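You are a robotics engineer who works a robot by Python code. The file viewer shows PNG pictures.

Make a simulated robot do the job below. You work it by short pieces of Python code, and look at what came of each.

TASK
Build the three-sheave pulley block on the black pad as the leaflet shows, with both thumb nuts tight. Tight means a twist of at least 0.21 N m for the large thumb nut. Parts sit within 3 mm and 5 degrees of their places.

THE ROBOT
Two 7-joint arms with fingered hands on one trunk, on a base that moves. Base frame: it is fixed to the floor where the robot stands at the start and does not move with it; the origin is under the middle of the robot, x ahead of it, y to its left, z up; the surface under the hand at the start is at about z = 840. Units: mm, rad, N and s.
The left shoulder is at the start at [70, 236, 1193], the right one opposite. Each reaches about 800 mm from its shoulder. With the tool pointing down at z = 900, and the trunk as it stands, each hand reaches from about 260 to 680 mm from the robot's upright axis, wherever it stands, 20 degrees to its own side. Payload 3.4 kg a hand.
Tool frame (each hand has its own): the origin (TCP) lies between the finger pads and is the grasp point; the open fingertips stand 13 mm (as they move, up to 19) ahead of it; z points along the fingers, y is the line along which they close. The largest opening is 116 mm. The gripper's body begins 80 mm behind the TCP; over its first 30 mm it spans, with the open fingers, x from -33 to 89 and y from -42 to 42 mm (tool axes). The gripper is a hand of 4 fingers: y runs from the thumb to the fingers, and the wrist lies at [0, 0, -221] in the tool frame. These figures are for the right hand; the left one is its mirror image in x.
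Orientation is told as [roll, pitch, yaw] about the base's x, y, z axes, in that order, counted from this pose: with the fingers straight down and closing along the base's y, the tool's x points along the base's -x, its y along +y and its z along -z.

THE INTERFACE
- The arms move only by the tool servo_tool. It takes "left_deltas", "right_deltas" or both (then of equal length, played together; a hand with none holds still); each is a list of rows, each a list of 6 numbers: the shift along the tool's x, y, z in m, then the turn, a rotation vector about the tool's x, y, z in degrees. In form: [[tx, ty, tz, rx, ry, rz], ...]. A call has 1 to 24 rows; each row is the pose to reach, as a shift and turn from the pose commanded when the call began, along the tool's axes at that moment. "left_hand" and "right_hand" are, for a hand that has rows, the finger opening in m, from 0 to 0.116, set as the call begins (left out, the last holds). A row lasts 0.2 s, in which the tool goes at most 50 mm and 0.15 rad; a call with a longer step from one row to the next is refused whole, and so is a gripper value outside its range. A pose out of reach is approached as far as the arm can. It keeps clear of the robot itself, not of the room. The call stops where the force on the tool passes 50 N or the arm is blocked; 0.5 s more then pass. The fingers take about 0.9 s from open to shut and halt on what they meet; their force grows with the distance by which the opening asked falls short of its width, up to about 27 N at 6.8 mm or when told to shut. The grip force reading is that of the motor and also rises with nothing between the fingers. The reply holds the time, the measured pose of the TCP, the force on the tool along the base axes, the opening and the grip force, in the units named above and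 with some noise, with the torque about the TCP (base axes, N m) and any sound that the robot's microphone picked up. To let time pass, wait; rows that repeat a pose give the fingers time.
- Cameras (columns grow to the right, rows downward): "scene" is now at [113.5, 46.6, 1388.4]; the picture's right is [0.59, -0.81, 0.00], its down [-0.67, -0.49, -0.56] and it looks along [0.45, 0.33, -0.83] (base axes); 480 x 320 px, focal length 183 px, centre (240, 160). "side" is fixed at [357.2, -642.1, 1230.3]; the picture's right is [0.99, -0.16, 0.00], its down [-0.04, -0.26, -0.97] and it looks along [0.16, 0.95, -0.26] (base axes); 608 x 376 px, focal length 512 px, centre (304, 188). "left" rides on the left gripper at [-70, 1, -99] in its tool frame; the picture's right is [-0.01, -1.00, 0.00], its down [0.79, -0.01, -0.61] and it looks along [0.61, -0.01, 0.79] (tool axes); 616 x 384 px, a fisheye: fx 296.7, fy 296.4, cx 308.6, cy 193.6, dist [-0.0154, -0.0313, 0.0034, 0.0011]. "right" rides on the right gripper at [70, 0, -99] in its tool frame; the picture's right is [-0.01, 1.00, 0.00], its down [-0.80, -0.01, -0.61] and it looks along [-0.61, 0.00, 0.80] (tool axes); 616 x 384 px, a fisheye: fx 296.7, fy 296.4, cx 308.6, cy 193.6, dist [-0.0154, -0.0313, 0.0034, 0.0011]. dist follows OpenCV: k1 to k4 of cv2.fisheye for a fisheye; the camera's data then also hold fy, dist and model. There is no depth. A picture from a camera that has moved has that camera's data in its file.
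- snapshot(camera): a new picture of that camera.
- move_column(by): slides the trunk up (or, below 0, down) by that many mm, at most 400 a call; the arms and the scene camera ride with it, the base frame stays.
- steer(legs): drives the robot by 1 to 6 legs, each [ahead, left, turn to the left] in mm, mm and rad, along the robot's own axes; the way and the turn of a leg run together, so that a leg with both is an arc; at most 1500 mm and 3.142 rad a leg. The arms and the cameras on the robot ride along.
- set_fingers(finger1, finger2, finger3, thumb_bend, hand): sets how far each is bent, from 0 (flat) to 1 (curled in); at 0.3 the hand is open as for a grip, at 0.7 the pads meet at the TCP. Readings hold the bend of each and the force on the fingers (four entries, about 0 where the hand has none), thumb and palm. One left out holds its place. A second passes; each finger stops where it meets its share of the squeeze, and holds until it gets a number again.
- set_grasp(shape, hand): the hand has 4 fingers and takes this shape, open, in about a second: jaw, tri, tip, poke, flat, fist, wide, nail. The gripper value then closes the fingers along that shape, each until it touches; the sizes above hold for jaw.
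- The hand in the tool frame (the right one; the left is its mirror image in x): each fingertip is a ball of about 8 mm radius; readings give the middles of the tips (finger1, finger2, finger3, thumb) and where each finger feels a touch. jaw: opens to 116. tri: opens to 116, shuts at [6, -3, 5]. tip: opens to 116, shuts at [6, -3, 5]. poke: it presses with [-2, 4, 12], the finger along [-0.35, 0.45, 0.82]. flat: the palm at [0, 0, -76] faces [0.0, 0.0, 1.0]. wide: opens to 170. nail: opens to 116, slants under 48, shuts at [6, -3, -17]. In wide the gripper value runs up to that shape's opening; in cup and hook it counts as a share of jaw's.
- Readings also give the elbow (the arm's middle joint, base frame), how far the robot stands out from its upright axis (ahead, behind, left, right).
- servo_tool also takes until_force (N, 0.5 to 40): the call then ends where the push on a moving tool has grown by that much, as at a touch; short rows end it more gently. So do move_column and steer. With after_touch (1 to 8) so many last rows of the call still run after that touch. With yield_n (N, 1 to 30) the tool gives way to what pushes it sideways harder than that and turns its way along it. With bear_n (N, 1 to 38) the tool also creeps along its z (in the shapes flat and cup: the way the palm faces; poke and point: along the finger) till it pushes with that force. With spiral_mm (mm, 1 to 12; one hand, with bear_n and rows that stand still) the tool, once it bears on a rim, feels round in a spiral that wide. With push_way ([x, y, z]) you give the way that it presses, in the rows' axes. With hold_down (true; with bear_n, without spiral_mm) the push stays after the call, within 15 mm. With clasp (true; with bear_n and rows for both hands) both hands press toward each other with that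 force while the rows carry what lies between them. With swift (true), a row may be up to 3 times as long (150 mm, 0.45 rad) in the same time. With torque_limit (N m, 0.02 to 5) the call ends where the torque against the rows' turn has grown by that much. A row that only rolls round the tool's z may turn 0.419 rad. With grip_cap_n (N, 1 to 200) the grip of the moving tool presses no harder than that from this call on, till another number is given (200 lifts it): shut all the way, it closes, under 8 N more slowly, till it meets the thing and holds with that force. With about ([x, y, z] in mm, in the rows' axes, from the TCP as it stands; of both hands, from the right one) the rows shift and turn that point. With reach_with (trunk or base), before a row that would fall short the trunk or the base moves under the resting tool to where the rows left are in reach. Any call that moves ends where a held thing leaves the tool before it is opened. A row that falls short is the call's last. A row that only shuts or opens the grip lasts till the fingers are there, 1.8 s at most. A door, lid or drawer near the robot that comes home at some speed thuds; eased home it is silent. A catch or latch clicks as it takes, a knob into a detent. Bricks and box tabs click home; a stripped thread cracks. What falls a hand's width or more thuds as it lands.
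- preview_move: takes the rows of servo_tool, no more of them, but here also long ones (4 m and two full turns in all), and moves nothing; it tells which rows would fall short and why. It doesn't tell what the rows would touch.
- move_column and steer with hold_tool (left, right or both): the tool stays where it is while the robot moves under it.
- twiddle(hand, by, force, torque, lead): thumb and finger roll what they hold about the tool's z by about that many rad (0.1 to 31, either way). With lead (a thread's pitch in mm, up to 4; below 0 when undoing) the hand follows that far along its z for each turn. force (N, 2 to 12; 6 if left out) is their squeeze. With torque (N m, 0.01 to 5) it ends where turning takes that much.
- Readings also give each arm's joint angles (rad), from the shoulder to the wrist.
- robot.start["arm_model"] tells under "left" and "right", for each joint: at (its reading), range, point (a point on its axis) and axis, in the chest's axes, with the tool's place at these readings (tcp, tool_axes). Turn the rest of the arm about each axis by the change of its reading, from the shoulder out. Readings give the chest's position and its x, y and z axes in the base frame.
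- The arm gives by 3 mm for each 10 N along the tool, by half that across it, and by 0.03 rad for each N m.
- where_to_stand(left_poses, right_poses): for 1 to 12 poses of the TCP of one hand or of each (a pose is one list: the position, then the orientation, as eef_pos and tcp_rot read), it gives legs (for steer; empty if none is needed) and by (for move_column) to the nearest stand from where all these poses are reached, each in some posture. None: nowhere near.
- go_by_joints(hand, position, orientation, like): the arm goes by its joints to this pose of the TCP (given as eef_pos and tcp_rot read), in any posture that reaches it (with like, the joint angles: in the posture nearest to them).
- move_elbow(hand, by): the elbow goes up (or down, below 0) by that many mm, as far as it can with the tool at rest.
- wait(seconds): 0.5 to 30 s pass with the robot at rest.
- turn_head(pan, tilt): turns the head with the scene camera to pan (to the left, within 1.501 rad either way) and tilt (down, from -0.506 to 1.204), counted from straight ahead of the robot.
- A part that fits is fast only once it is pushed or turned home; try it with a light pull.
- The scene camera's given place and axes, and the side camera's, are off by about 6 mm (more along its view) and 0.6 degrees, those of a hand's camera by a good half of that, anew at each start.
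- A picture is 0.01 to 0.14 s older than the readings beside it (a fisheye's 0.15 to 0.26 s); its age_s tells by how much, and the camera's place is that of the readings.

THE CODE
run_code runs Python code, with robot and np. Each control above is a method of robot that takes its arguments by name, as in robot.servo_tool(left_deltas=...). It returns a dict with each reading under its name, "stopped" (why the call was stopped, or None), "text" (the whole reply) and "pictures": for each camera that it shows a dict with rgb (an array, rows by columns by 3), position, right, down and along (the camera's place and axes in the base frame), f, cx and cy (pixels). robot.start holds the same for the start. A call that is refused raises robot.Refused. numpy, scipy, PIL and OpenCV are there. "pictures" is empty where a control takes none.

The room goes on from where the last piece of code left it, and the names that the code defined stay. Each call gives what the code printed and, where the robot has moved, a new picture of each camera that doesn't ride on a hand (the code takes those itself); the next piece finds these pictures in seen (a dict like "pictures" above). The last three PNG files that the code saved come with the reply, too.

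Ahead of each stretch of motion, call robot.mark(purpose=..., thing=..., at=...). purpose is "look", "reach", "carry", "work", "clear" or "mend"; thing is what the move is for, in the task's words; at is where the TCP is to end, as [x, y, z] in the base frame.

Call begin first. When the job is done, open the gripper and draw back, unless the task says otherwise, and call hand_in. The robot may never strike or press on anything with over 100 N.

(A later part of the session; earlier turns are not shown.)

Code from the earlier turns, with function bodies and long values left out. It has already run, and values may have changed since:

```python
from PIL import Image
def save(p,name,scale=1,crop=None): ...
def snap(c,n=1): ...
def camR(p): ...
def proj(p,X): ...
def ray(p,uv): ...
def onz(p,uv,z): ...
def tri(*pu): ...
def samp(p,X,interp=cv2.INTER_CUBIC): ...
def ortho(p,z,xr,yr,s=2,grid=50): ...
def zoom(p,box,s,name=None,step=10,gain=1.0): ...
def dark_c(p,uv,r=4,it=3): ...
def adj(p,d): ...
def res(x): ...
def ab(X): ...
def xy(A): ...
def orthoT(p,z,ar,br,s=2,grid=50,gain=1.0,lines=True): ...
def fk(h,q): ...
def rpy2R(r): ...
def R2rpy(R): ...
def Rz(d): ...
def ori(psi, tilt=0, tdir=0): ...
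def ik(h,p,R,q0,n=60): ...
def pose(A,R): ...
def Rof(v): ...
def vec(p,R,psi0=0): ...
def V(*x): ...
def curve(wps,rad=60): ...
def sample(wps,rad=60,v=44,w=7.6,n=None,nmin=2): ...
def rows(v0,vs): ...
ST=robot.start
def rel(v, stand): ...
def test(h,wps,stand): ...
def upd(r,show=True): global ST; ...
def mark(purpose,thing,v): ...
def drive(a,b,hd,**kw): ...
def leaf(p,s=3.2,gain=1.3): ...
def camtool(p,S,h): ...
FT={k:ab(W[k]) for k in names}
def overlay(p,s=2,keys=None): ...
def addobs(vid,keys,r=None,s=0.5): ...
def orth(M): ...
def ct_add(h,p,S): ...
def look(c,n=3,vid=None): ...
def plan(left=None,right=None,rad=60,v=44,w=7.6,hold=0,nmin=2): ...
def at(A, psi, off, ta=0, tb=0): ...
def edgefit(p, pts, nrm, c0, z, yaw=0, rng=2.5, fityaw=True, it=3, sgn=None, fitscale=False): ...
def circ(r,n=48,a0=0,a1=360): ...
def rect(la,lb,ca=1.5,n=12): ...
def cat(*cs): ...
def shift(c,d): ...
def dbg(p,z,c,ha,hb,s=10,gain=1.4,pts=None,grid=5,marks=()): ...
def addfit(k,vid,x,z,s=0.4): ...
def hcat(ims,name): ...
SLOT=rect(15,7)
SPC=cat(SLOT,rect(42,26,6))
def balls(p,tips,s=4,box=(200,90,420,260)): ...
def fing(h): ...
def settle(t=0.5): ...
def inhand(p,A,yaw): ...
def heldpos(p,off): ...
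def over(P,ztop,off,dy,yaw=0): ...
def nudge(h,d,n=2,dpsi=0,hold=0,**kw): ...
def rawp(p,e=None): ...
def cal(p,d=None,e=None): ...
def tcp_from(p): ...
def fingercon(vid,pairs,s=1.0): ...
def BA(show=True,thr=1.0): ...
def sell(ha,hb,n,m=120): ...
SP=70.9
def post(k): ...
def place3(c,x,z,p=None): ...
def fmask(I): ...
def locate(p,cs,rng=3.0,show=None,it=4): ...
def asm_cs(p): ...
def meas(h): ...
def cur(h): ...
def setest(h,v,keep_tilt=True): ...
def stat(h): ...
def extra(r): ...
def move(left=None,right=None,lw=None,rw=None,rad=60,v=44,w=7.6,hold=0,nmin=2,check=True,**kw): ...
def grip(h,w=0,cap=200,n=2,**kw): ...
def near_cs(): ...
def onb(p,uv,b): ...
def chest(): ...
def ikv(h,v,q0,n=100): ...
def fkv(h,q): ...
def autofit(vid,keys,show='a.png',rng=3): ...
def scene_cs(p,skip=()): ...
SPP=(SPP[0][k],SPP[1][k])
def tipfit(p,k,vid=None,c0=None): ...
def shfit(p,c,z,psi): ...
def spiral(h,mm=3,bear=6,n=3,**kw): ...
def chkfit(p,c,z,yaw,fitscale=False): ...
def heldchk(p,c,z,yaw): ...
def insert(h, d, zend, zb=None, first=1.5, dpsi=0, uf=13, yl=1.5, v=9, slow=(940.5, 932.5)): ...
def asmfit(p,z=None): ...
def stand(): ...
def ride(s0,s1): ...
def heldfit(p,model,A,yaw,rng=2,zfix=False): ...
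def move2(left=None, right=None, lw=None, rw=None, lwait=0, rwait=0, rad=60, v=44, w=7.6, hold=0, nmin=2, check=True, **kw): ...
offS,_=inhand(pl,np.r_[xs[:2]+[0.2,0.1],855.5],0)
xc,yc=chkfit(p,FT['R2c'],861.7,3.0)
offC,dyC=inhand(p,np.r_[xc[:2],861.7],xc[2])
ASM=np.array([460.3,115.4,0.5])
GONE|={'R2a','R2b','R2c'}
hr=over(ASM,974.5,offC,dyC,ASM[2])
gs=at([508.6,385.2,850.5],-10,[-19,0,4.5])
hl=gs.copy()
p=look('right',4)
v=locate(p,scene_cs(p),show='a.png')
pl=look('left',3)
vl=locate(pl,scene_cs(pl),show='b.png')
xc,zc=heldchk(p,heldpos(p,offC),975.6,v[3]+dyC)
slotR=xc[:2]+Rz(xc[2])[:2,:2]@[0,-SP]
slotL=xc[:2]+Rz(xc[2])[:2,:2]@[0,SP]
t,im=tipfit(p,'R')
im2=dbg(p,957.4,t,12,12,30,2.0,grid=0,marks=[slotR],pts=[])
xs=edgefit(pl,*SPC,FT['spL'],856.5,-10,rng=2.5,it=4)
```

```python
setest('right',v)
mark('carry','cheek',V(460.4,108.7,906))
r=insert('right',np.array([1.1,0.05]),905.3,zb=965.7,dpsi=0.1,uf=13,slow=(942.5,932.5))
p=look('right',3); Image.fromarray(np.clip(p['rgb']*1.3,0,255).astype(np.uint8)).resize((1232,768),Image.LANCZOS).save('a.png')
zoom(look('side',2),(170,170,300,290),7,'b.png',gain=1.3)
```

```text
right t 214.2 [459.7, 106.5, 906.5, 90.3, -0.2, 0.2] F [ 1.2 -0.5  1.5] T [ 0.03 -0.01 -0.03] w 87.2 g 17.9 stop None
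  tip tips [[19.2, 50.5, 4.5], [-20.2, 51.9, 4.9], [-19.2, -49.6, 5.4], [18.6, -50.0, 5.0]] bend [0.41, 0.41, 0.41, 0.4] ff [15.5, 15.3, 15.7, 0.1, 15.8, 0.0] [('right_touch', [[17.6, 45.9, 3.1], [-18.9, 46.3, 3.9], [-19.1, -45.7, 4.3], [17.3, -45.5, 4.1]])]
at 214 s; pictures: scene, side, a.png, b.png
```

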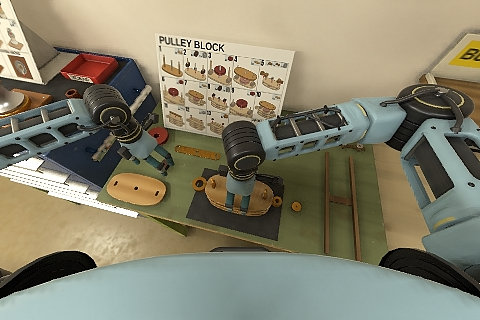

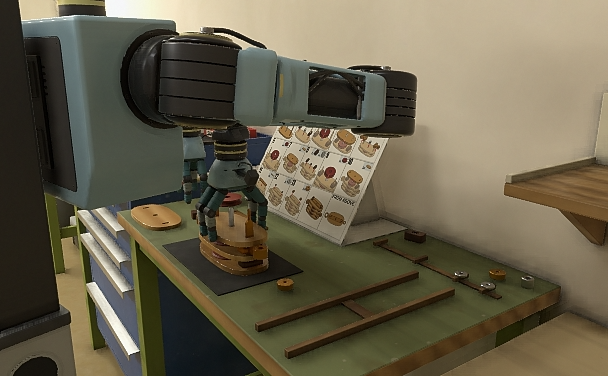

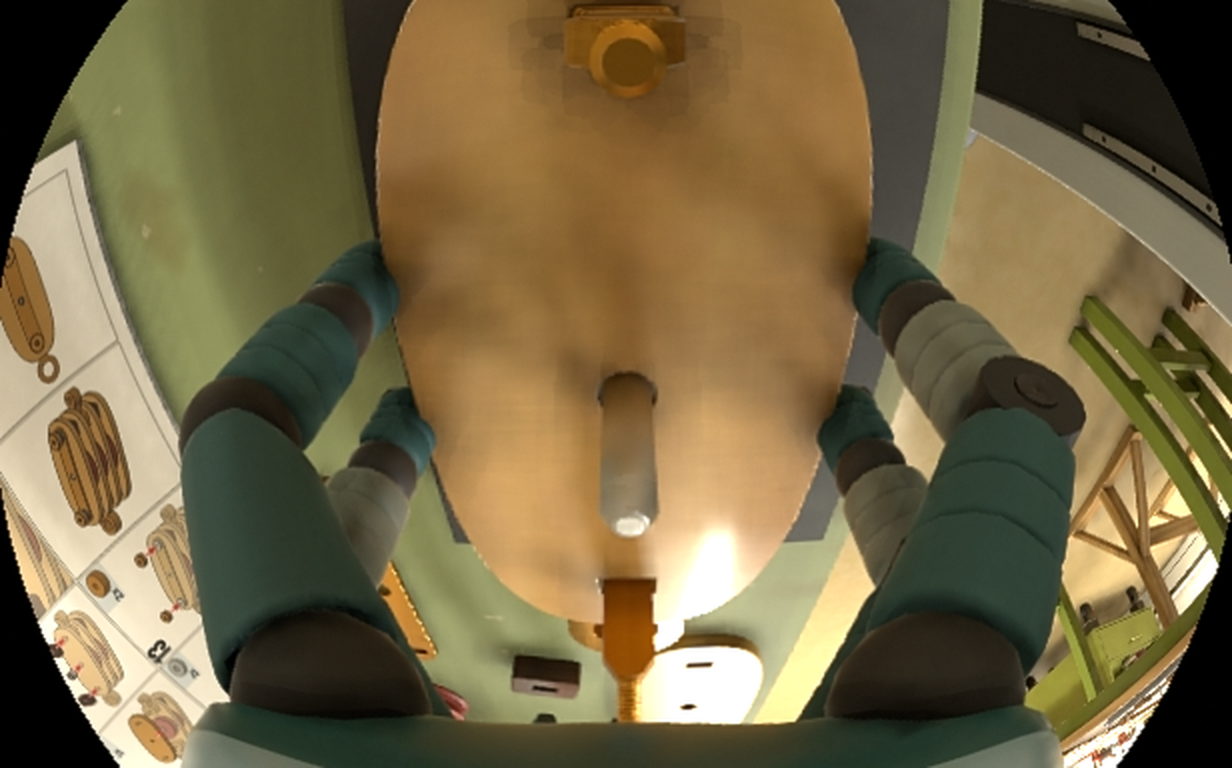

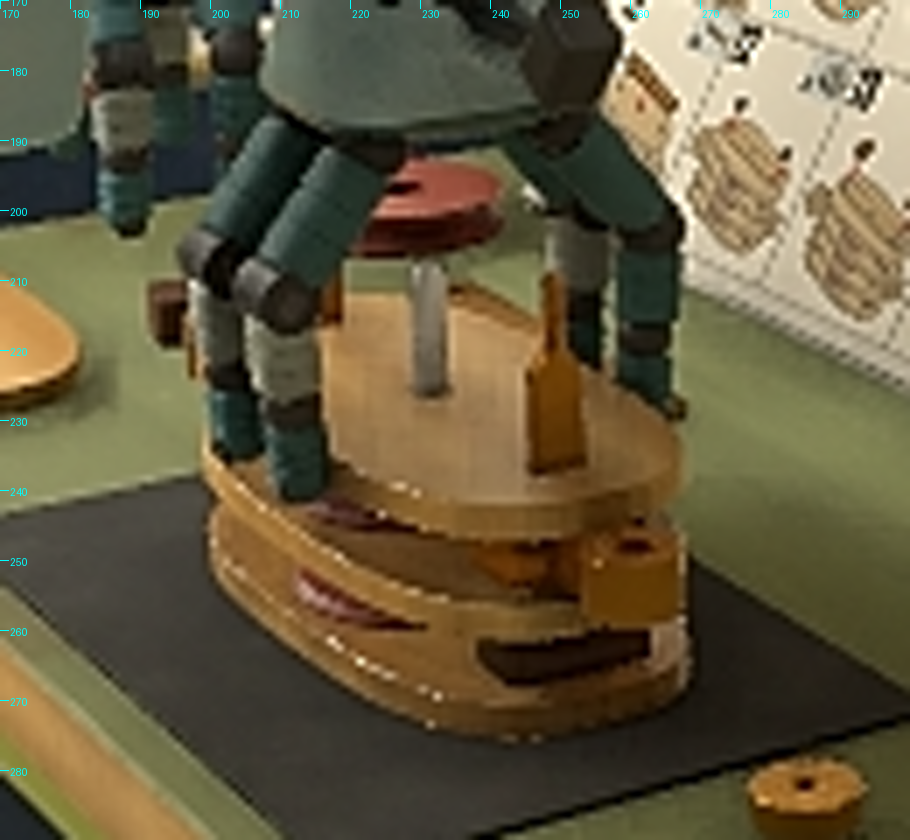

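```python
print(ST['text'])
def pv(h,*vs):
    t=robot.preview_move(**{h+'_deltas':rows(cur(h),vs)})['text']; print([np.round(x,0).tolist() for x in vs[-1:]],t[:420]); 
def tilt(psi,deg,h):
    # tool leaned so that the wrist goes toward the camera side
    x=ab(Rof(V(0,0,0,psi))@[1 if h=='right' else -1,0,0]); return -x[0]*deg,-x[1]*deg
up=V(460,107,1000,90)
for nm,g in (('far pair',at([825.5,-13.5,850.5],100,[-19,0,4.5])),('cam tilt15',at([825.5,-13.5,850.5],100,[19,0,4.5],*tilt(100,15,'right'))),
             ('long tilt20',at([825.5,-13.5,850.5],10,[19,0,4.5],*tilt(10,20,'right'))),('bush',at([819.5,-279.2,850],0,[19,0,4.5],*tilt(0,15,'right')))):
    h_=g.copy(); h_[2]=930; print(nm); pv('right',up,V(600,-50,1000,g[3]),h_,g)
ps=look('scene',3); zoom(ps,(250,90,390,190),8,'a.png',gain=1.2)
zoom(look('side',3),(330,100,580,330),4,'b.png',gain=1.3)
```

```text
clock: 214.2
left_eef_pos: [282.6, 557.5, 906.5]
left_tcp_rot: [-0.002, 0.0, 0.262]
left_ft_force: [-0.1, -1.0, 0.2]
left_ft_torque: [0.0, -0.02, 0.02]
left_width: 82.3
left_grip_force: 0.1
left_shape: tip
left_bend: [0.41, 0.41, 0.41, 0.42]
left_finger forces: [0.0, 0.0, 0.0, 0.0, 0.0, 0.1]
left_fingertips: [[-18.8, 49.4, 4.4], [19.2, 48.4, 5.3], [19.6, -50.1, 4.8], [-19.0, -49.8, 4.0]]
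left_joint angles: [1.279, 1.211, -1.471, 2.131, -1.751, 1.477, -1.063]
left_elbow: [-17.7, 599.1, 1160.4]
right_eef_pos: [373.3, 289.9, 906.7]
right_tcp_rot: [0.002, -0.003, 2.009]
right_ft_force: [1.3, 0.1, 1.5]
right_ft_torque: [0.03, 0.0, -0.03]
right_width: 87.2
right_grip_force: 17.9
right_shape: tip
right_bend: [0.41, 0.41, 0.41, 0.4]
right_finger forces: [15.5, 15.3, 15.7, 0.1, 15.8, 0.0]
right_fingertips: [[19.2, 50.5, 4.5], [-20.2, 51.9, 4.9], [-19.2, -49.6, 5.4], [18.6, -50.0, 5.0]]
right_touch: [[17.6, 45.9, 3.1], [-18.9, 46.3, 3.9], [-19.1, -45.7, 4.3], [17.3, -45.5, 4.1]]
right_joint angles: [1.431, 0.375, -1.684, 2.14, 1.37, -1.497, -1.124]
right_elbow: [590.0, 74.1, 1155.1]
right joints allow a turn about the tool's z of: [4.363, -1.745]
trunk travel left (down, up): [-701.0, 239.0]
robot x, y, heading: [133.8, 108.0, 0.678]
stands out: [488.0, 263.0, 549.0, 367.0]
chest position: [138.2, 110.6, 1195.1]
chest axes: [[0.7797, 0.6262, -0.0025], [-0.6262, 0.7797, -0.001], [0.0013, 0.0024, 1.0]]
head pan, tilt: [0.0, 1.052]
far pair
[[829.0, -32.0, 855.0, 100.0, 0.0, 0.0]] every row is in reach
right fingertips at the last pose, as now bent (base frame): [[735.0, 274.0, 849.0], [714.0, 305.0, 849.0], [796.0, 363.0, 849.0], [818.0, 332.0, 849.0]]
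cam tilt15
[[823.0, 3.0, 860.0, 100.0, -3.0, 15.0]] every row is in reach
right fingertips at the last pose, as now bent (base frame): [[714.0, 305.0, 849.0], [693.0, 335.0, 859.0], [775.0, 393.0, 859.0], [796.0, 363.0, 849.0]]
long tilt20
[[842.0, -11.0, 861.0, 10.0, 20.0, 3.0]] every row is in reach
right fingertips at the last pose, as now bent (base frame): [[726.0, 376.0, 849.0], [756.0, 397.0, 862.0], [814.0, 314.0, 862.0], [784.0, 294.0, 849.0]]
bush
[[837.0, -279.0, 859.0, 0.0, 15.0, -0.0]] every row is in reach
right fingertips at the last pose, as now bent (base frame): [[841.0, 137.0, 848.0], [874.0, 153.0, 857.0], [917.0, 61.0, 857.0], [883.0, 46.0, 847.0]]
at 214 s; pictures: scene, side, a.png, b.png
```

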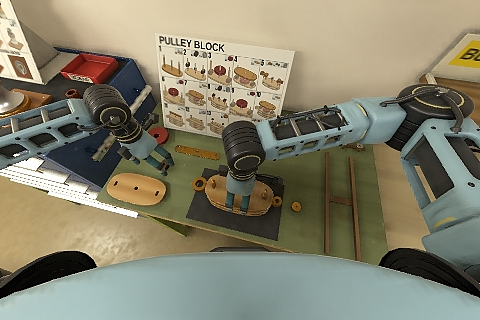

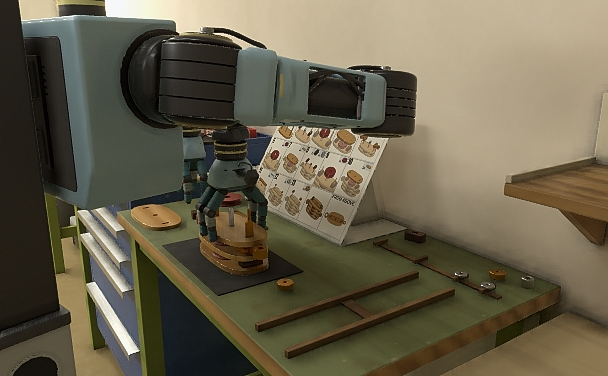

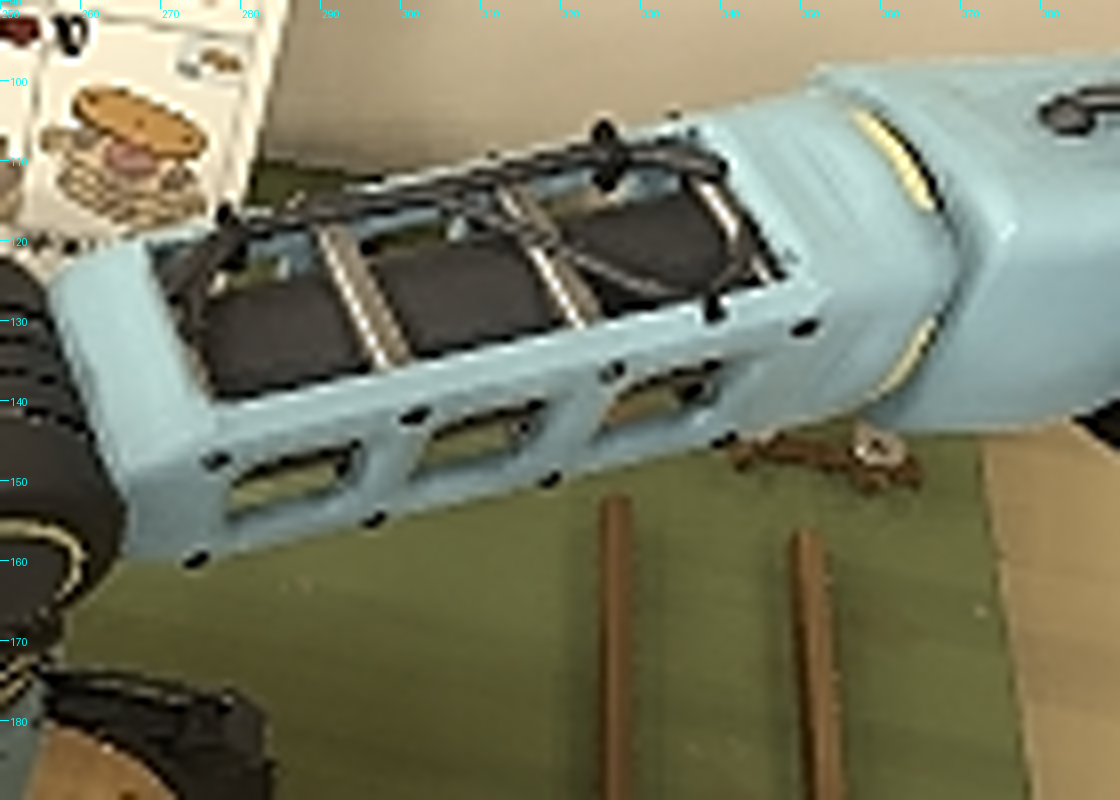

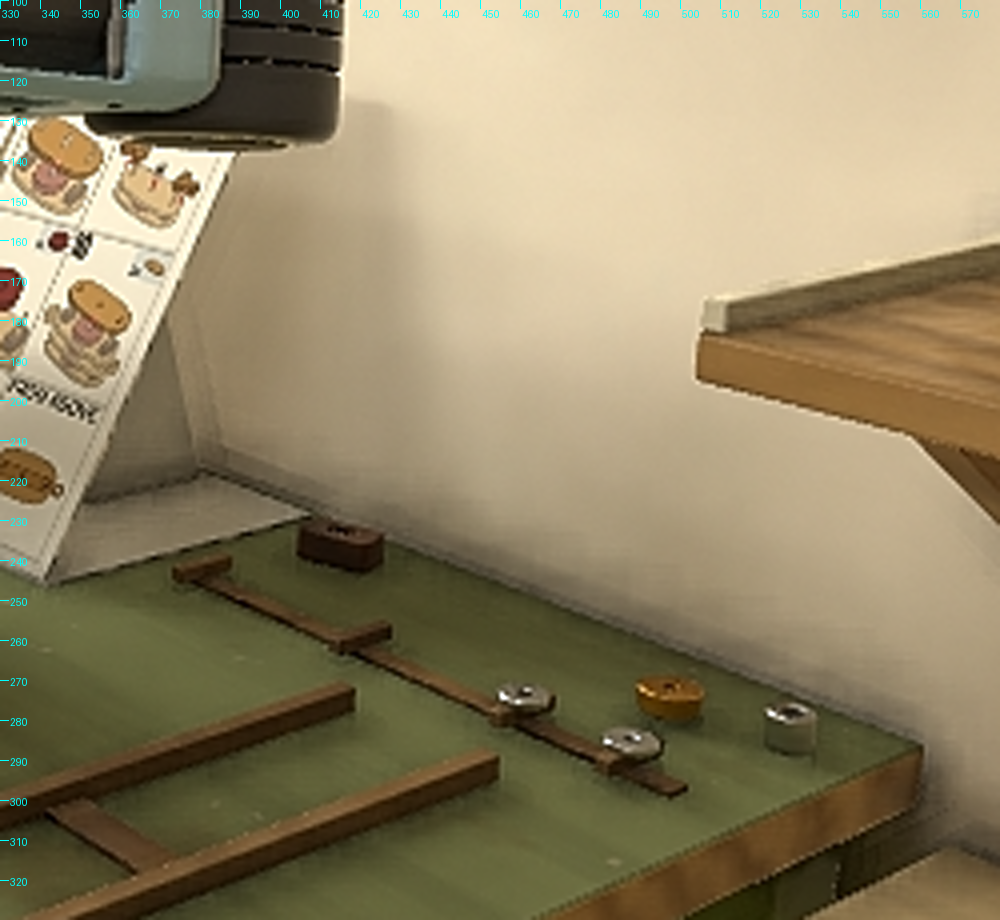

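```python
p=look('right',3); v=locate(p,scene_cs(p)); print(v); y=asmfit(p,905.5); TOP=905.5
print(heldpos(p,offC))
setest('right',(v+cur('right'))/2); setest('left',vl)
gR=at([825.5,-13.5,850.5],10,[19,0,4.5],*tilt(10,12,'right')); hR=gR+[-10,-15,55,0,0,0]
gL=at([xs[0],xs[1],850.3],xs[2],[-19,0,4.5]); print(gR,gL)
c=cur('right')
mark('reach','two spacers',hR)
r=move2(left=[gL+[0,0,20,0,0,0],gL],right=[V(c[0],c[1],1003,90),V(640,-70,990,45,5,1),V(770,-60,950,10,*gR[4:]),hR],lw=40,rw=99,rwait=1,rad=45,hold=1)
p=look('right',3); Image.fromarray(np.clip(p['rgb']*1.3,0,255).astype(np.uint8)).resize((1232,768),Image.LANCZOS).save('a.png')
pl=look('left',3); vl=locate(pl,scene_cs(pl),show='b.png'); print(vl, edgefit(pl,*SPC,xs,856.5,xs[2],rng=2.5,it=4))
```

```text
locate: e [ 2.06  1.1   0.87  0.03 -0.02  0.01] inliers 24 / 35
[460.91 107.54 907.2   90.36  -0.31   0.27]
  cheek [461.   115.77   0.59] 0.41
[460.65 115.14 906.74]
[842.88 -10.44 858.85  10.    11.82   2.08] [490.17 388.72 854.8  -10.94   0.     0.  ]
left t 218.8 [489.4, 388.2, 852.9, -10.9, 0.3, -0.1] F [ 0.2 -0.7  0.2] T [ 0.   -0.02  0.01] w 39.1 g 0.1 stop None
right t 218.8 [832.6, -24.7, 911.8, 10.2, 11.8, 2.3] F [0.3 0.3 0.3] T [-0.01 -0.    0.01] w 100.1 g 0.1 stop None
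  locate: e [ 0.5   0.23  0.81  0.04  0.   -0.01] inliers 35 / 55
[489.16 388.85 853.31 -10.88   0.4   -0.11] [508.58 385.63 -11.07]
at 219 s; pictures: scene, side, a.png, b.png
```

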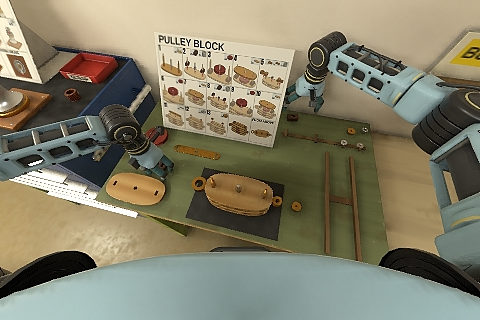

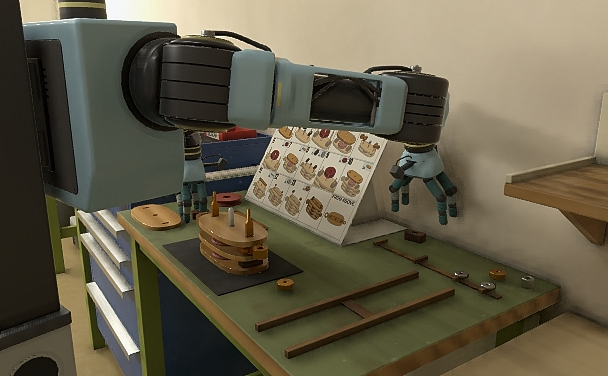

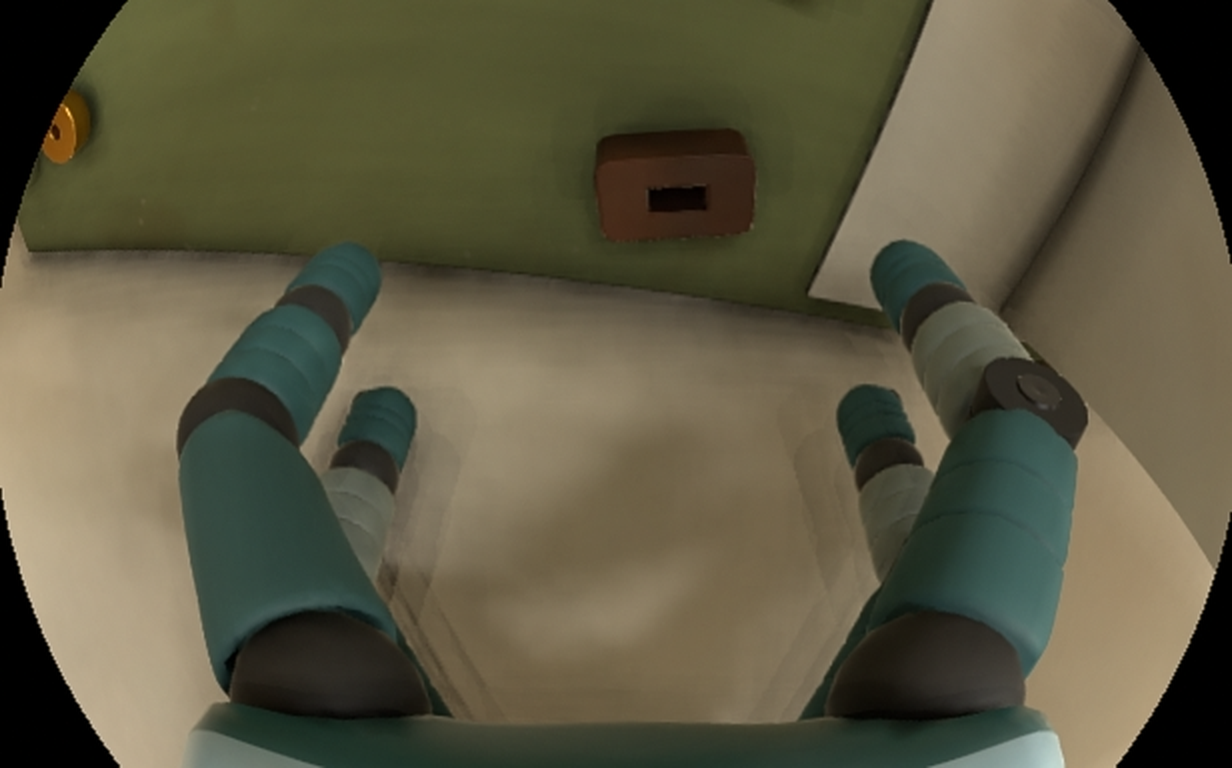

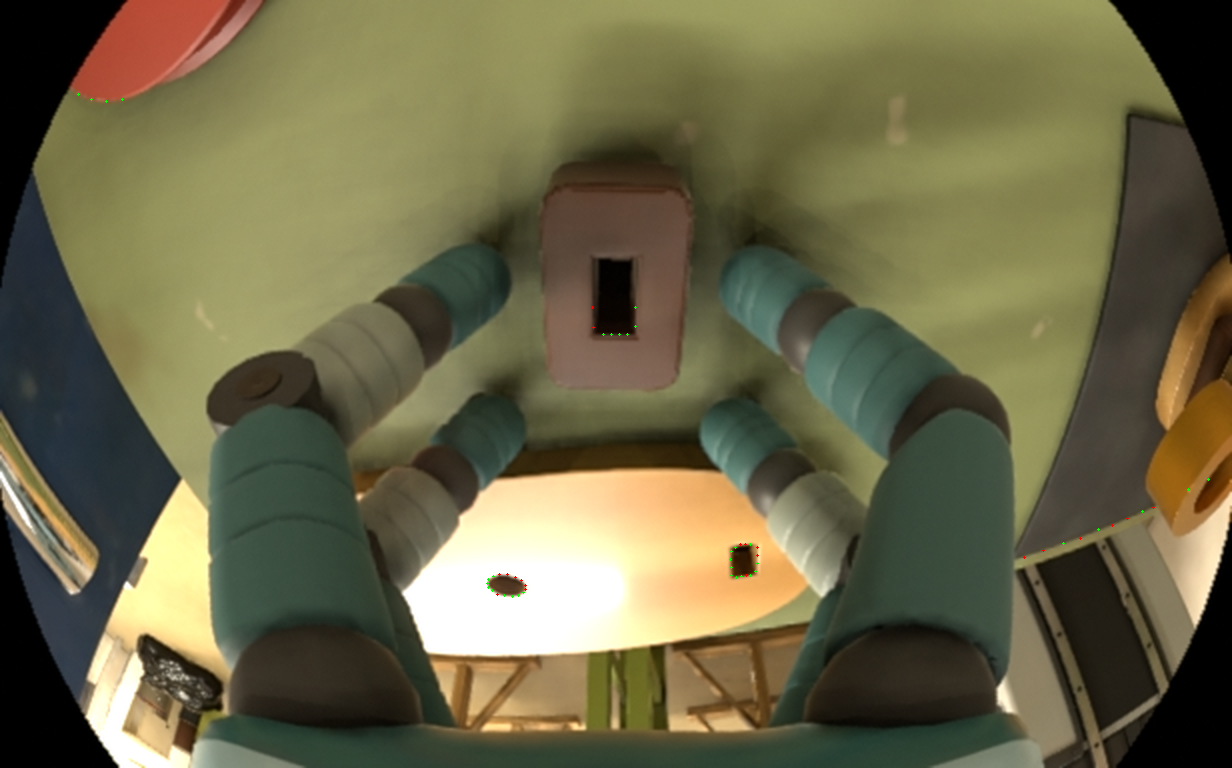

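```python
p=look('right',5); v=vec(*tcp_from(p),10); print(v)
xF=edgefit(p,*SPC,FT['spF'],856.5,100,rng=3.5,it=5); print(xF,edgefit.dbg[1:]); xF=edgefit(p,*SPC,xF,856.5,xF[2],rng=1.5,it=3,fitscale=True); print(xF,edgefit.dbg[1:])
dbg(p,856.5,xF,30,35,12,gain=2).save('a.png')
orthoT(cal(p),840,(780,920),(-130,90),5,10,2.0,lines=False).save('b.png')
ps=look('scene',3); pd=look('side',3)
im1=zoom(ps,(350,50,480,170),7,gain=1.2); im1.save('c.png')
```

```text
[831.94 -24.85 912.58  10.28  11.82   2.3 ]
[825.34 -12.11 105.39] (np.float64(0.10289653638853857), np.float64(0.0))
[825.36 -12.11 105.38] (np.float64(0.10292816258370029), np.float64(0.029572752576646787))
at 219 s; pictures: a.png, b.png, c.png
```

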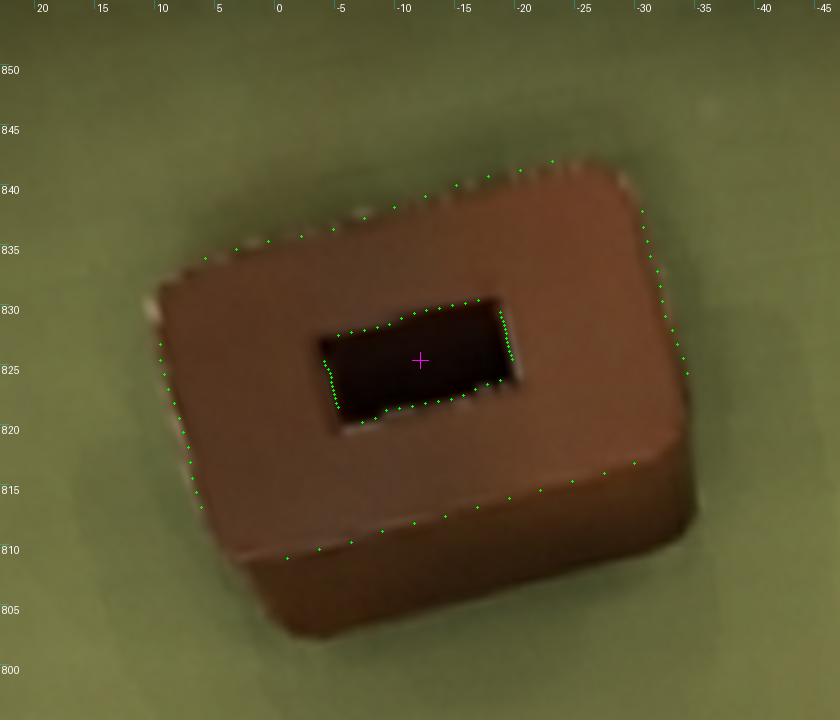

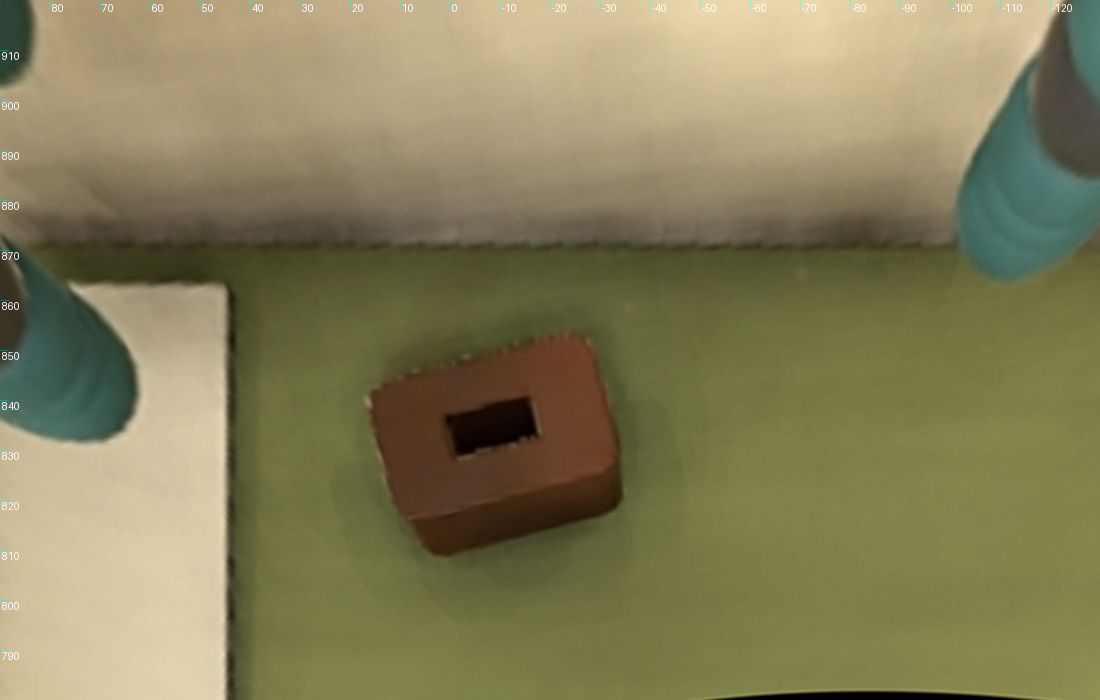

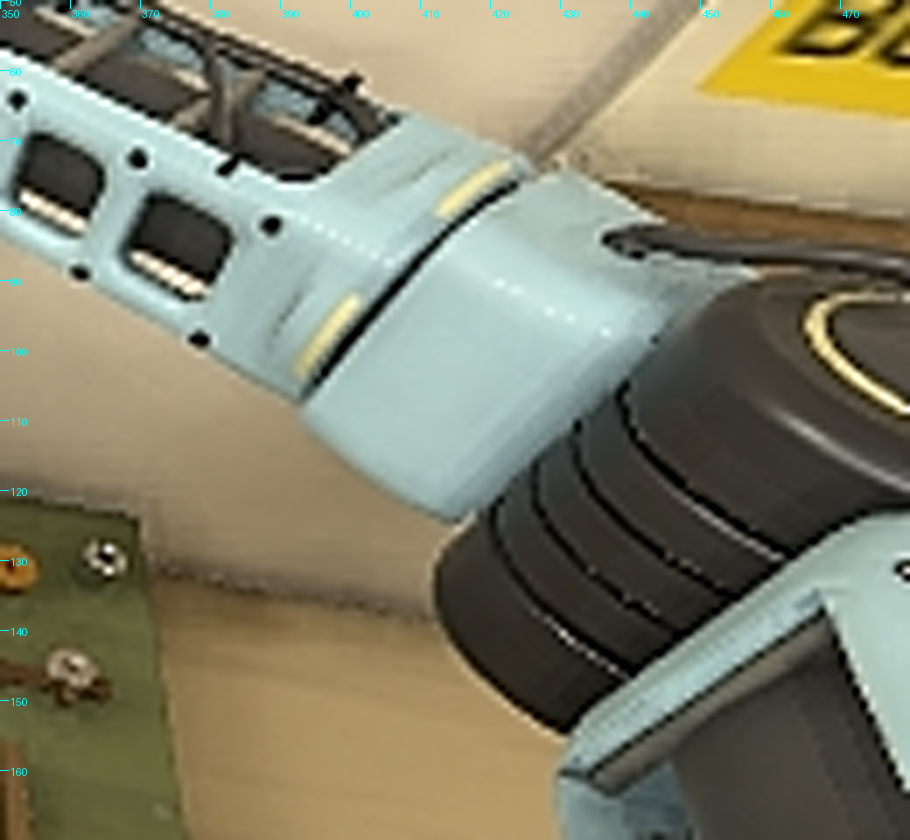

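```python
setest('right',(v+meas('right'))/2); setest('left',vl)
gR=at([xF[0],xF[1],850.8],xF[2]-90,[-19,0,4.5]); print(gR)
gL=at([508.6,385.6,850.3],-11,[-19,0,4.5])
mark('reach','two spacers',gR)
r=move2(left=[gL,gL],right=[gR+[2,-3,28,-1,3,0.5],gR],lw=0,rw=55,rad=30,v=18,w=4,hold=2,grip_cap_n=14)
fing('left')
p=look('right',4); v=vec(*tcp_from(p),15); print(v, edgefit(p,*SPC,xF,856.5,xF[2],rng=2.5,it=4))
Image.fromarray(np.clip(p['rgb']*1.5,0,255).astype(np.uint8)).resize((1232,768),Image.LANCZOS).save('a.png')
pl=look('left',3); vl=locate(pl,scene_cs(pl,skip=('spL',)),show='b.png'); xs=edgefit(pl,*SPC,xs,856.5,xs[2],rng=2.5,it=4); print(vl,xs)
```

```text
[807.04 -17.15 855.3   15.38   0.     0.  ]
left t 220.9 [490.4, 389.6, 855.6, -10.9, 0.3, -0.1] F [-0.4  0.4 -0.1] T [ 0.01 -0.02 -0.01] w 14.3 g 13.8 stop None
right t 220.9 [809.1, -15.5, 854.8, 15.5, -0.1, 0.1] F [-0.4 -0.2 -0.2] T [ 0.    0.01 -0.03] w 55.2 g 0.0 stop None
  tip tips [[-19.4, 19.1, 4.2], [19.0, 4.3, 4.3], [19.3, -7.3, 3.8], [-18.7, -18.0, 3.7]] bend [0.62, 0.72, 0.7, 0.62] ff [6.9, 0.0, 0.0, 0.0, 6.8, 0.0] [('left_touch', [[-19.1, 13.8, 3.1], None, None, [-18.4, -12.0, 4.5]])]
[809.5  -15.39 854.87  15.45  -0.08   0.2 ] [825.47 -13.68 104.81]
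  locate: e [-1.23  1.47 -0.76  0.04 -0.02  0.03] inliers 18 / 39
[490.07 390.56 854.69 -10.96   0.36  -0.06] [509.31 387.8  -12.02]
at 221 s; pictures: scene, side, a.png, b.png
```

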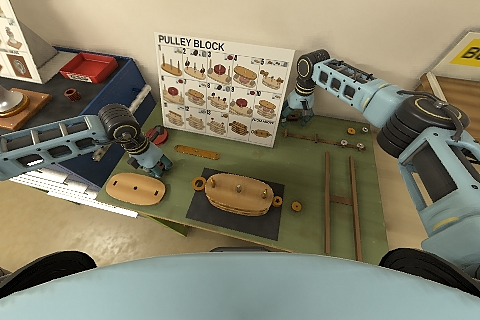

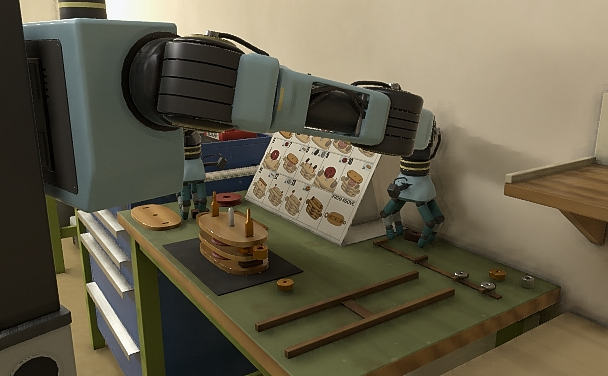

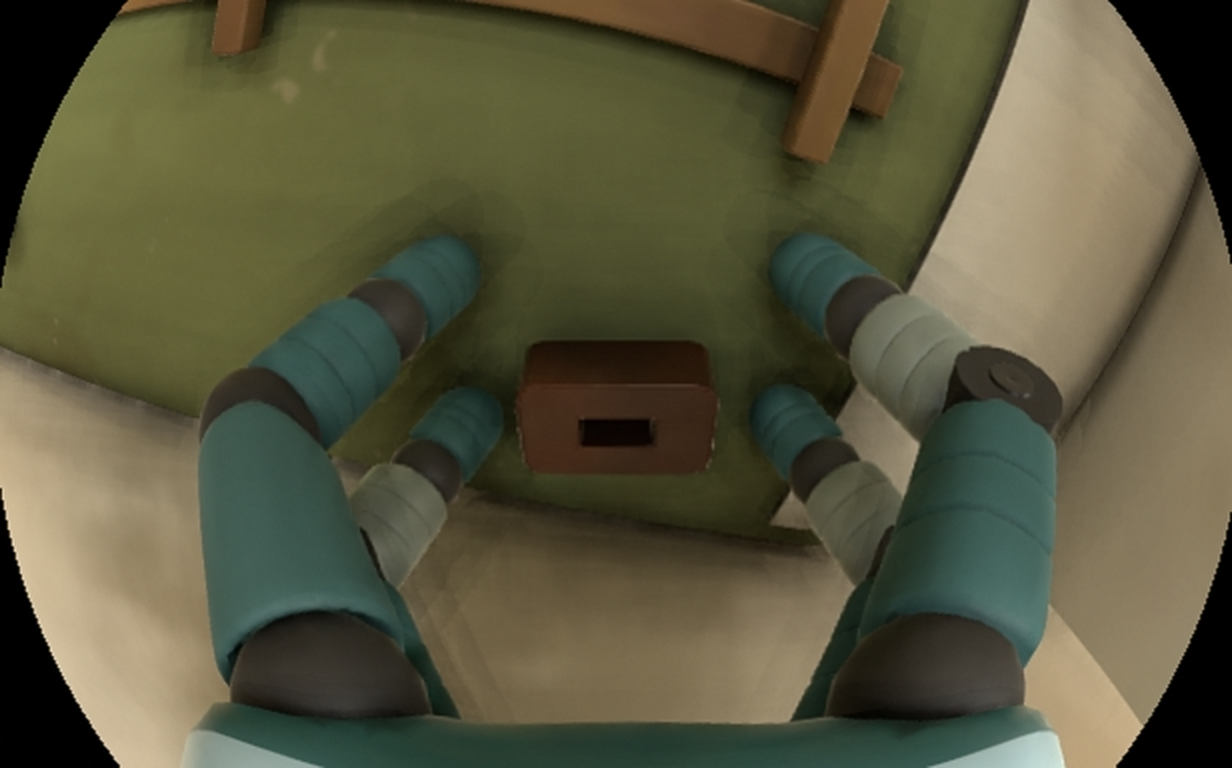

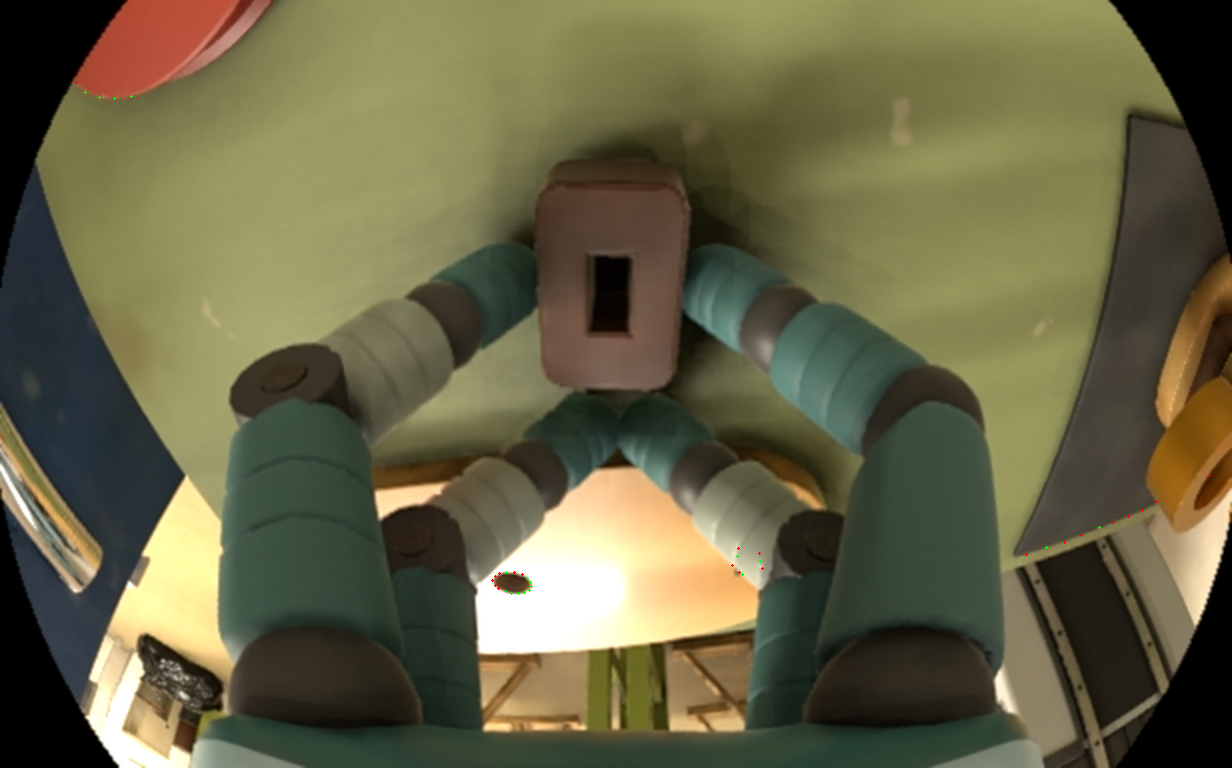

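```python
offL,dyL=inhand(pl,np.r_[xs[:2],856.5],xs[2]); print(offL,dyL)
ASM=np.array([460.5,115.4,0.5]); GONE|={'spL'}
setest('left',(vl+cur('left'))/2); setest('right',v)
gR=at([825.5,-13.6,850.8],15.0,[-19,0,4.5])
hl=over(post('L'),981.5,offL,dyL,ASM[2]); print(hl)
mark('carry','spacer',hl)
c=cur('left')
Lp=sample([c,V(c[0],c[1]-3,935,c[3]),V(445,250,988,hl[3]),hl],40,40,7.6); Lp=np.vstack([Lp,Lp[-1:],Lp[-1:]])
a=dict(left_deltas=rows(c,Lp),right_deltas=rows(cur('right'),[gR]*len(Lp)))
print(robot.preview_move(**a)['text'][:80])
r=upd(robot.servo_tool(**a,right_hand=0,grip_cap_n=26)); extra(r)
setest('left',hl); setest('right',gR); stat('left'); stat('right'); fing('left'); fing('right')
pl=look('left',4); vl=locate(pl,asm_cs(pl)+scene_cs(pl),show='a.png'); print(vl); y=asmfit(pl)
xl,zl=heldfit(pl,SPC,heldpos(pl,offL),vl[3]+dyL); print(xl,zl,heldpos(pl,offL))
p=look('right',4); Image.fromarray(np.clip(p['rgb']*1.5,0,255).astype(np.uint8)).resize((1232,768),Image.LANCZOS).save('b.png')
```

```text
[-19.43   0.94  -1.69] -1.059490570636978
[440.48 184.83 979.81   1.56   0.     0.  ]
every row is in reach
left fingertips at the last pose, as now bent (base frame)
left t 223.6 [441.0, 181.9, 981.1, 1.6, 0.3, -0.1] F [ 0.1 -0.  -0.1] T [-0.   -0.01  0.05] w 15.1 g 25.8 stop None
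right t 223.6 [806.4, -19.7, 855.6, 14.9, -0.1, 0.1] F [-0.1 -0.   0.2] T [-0.03  0.   -0.02] w 12.0 g 26.3 stop None
  tip tips [[-19.4, 19.1, 4.2], [19.5, 3.1, 3.9], [19.0, -6.7, 3.1], [-19.2, -17.0, 2.7]] bend [0.63, 0.72, 0.71, 0.62] ff [24.4, 0.0, 0.1, 0.1, 24.3, 0.0] [('left_touch', [[-19.1, 13.7, 3.8], None, None, [-18.9, -12.2, 3.2]])]
  tip tips [[19.5, 4.8, 5.2], [-18.3, 26.0, 4.0], [-19.4, -26.6, 5.0], [18.9, -3.1, 3.5]] bend [0.71, 0.58, 0.58, 0.73] ff [0.0, 23.2, 23.3, 0.1, 0.0, 0.0] [('right_touch', [None, [-19.1, 21.2, 4.6], [-19.1, -20.5, 5.0], None])]
  locate: e [-1.62  0.83 -1.25  0.01  0.01 -0.  ] inliers 93 / 114
[440.49 182.91 980.16   1.53   0.25  -0.15]
  cheek [460.54 115.28   0.52] 0.1
[460.83 184.8    0.32] 984.0375528891443 [459.88 184.38 981.92]
at 226 s; pictures: scene, side, a.png, b.png
```

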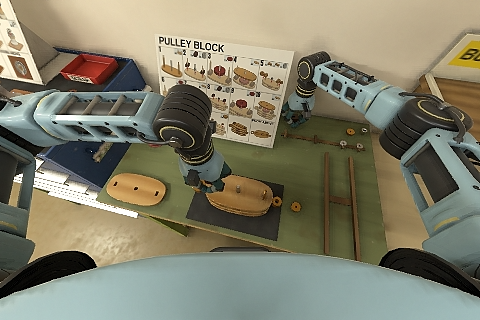

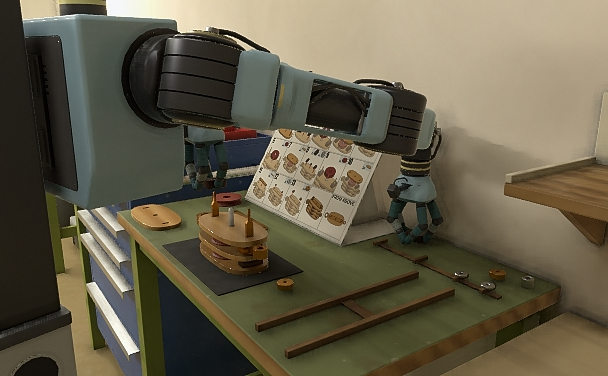

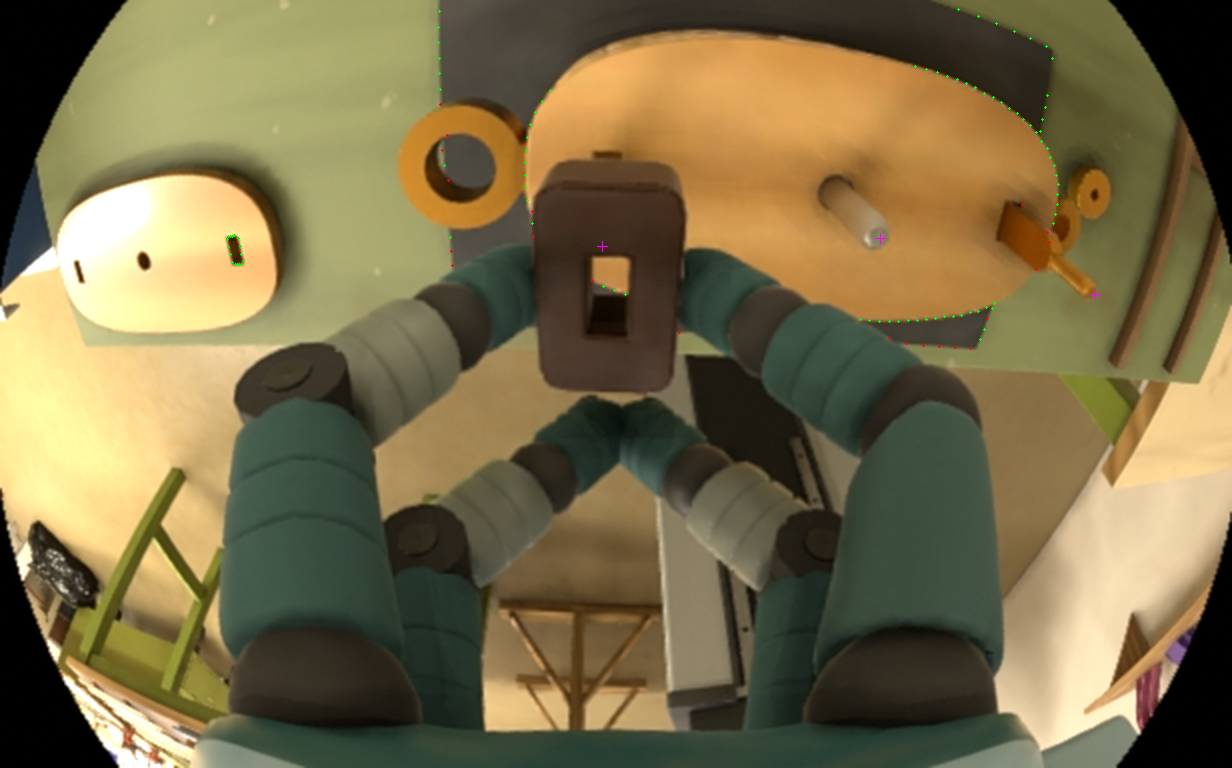

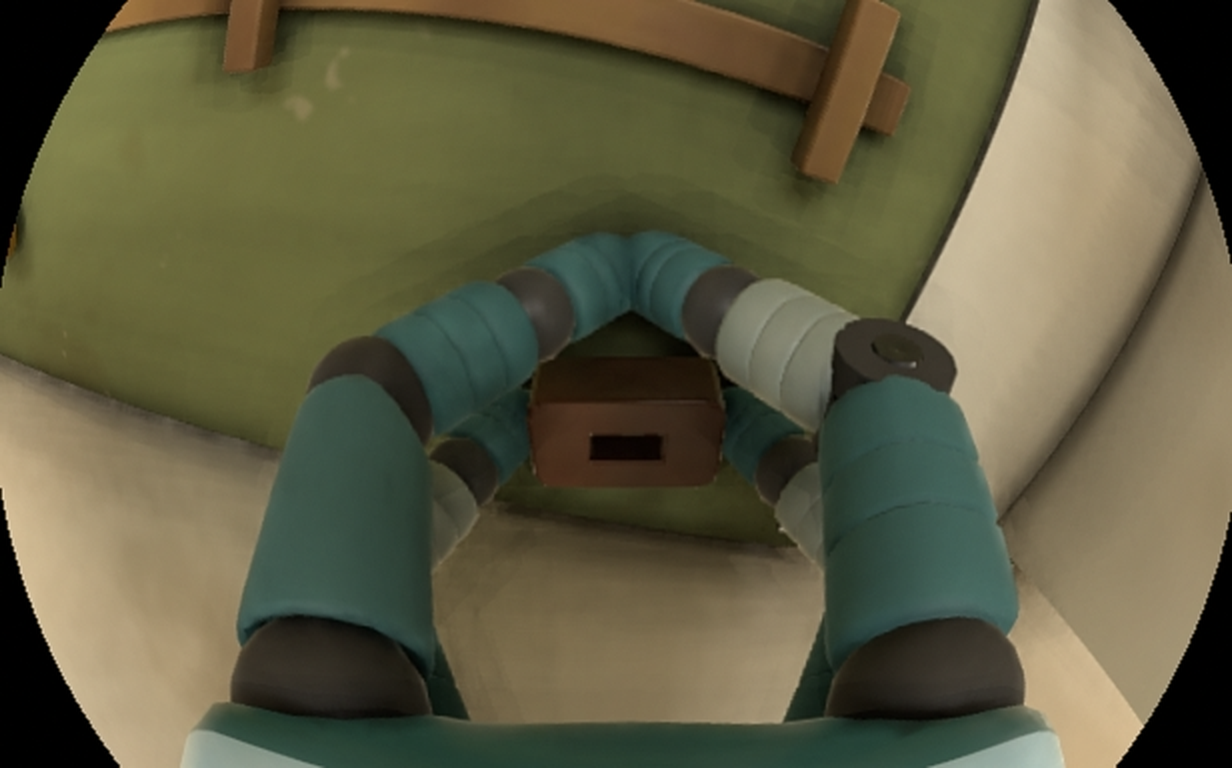

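```python
zoom(pl,(260,65,350,205),7,'a.png',gain=2.2)
q=cal(pl)
for zz in (981.9,982.7,984):
    print(zz,edgefit(pl,*SPC,xl,zz,xl[2],rng=1.5,it=3,fitscale=True),edgefit.dbg[1:], edgefit(pl,*SLOT,xl,zz,xl[2],rng=1.5,it=3,fitscale=True),edgefit.dbg[1:])
dbg(pl,905.5,np.r_[post('L')],20,20,20,1.6,pts=[],marks=[post('L')+[7.25,3],post('L')+[7.25,-3]]).save('b.png')
xF2=edgefit(p,*SPC,[825.5,-13.6],856.5,105,rng=2.5,it=4); print(xF2,edgefit.dbg[1:]); dbg(p,856.5,xF2,30,35,12,gain=2.5).save('c.png')
offR,dyR=inhand(p,np.r_[xF2[:2],856.5],xF2[2]); print(offR,dyR,vec(*tcp_from(p),15))
```

```text
981.9 [459.6  184.93   0.53] (np.float64(0.2220573743158863), np.float64(0.28097384158949895)) [460.28 184.54  -0.28] (np.float64(0.07675675738611018), np.float64(-0.2927586534794999))
982.7 [460.04 184.92   0.3 ] (np.float64(0.19511982429990077), np.float64(0.1911129933990016)) [460.62 184.56  -0.11] (np.float64(0.09620872101420126), np.float64(-0.27197040113271964))
984 [460.8  184.8    0.29] (np.float64(0.20057621794932204), np.float64(-0.026739989066158737)) [460.63 185.04  -1.45] (np.float64(0.1856230612252627), np.float64(0.22311271582850478))
[827.32 -14.33 106.19] (np.float64(0.19798076759530137), np.float64(0.0))
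[-21.47  -0.31  -0.37] 91.29092410224209 [806.49 -19.55 856.15  14.9   -0.09   0.19]
at 226 s; pictures: a.png, b.png, c.png
```

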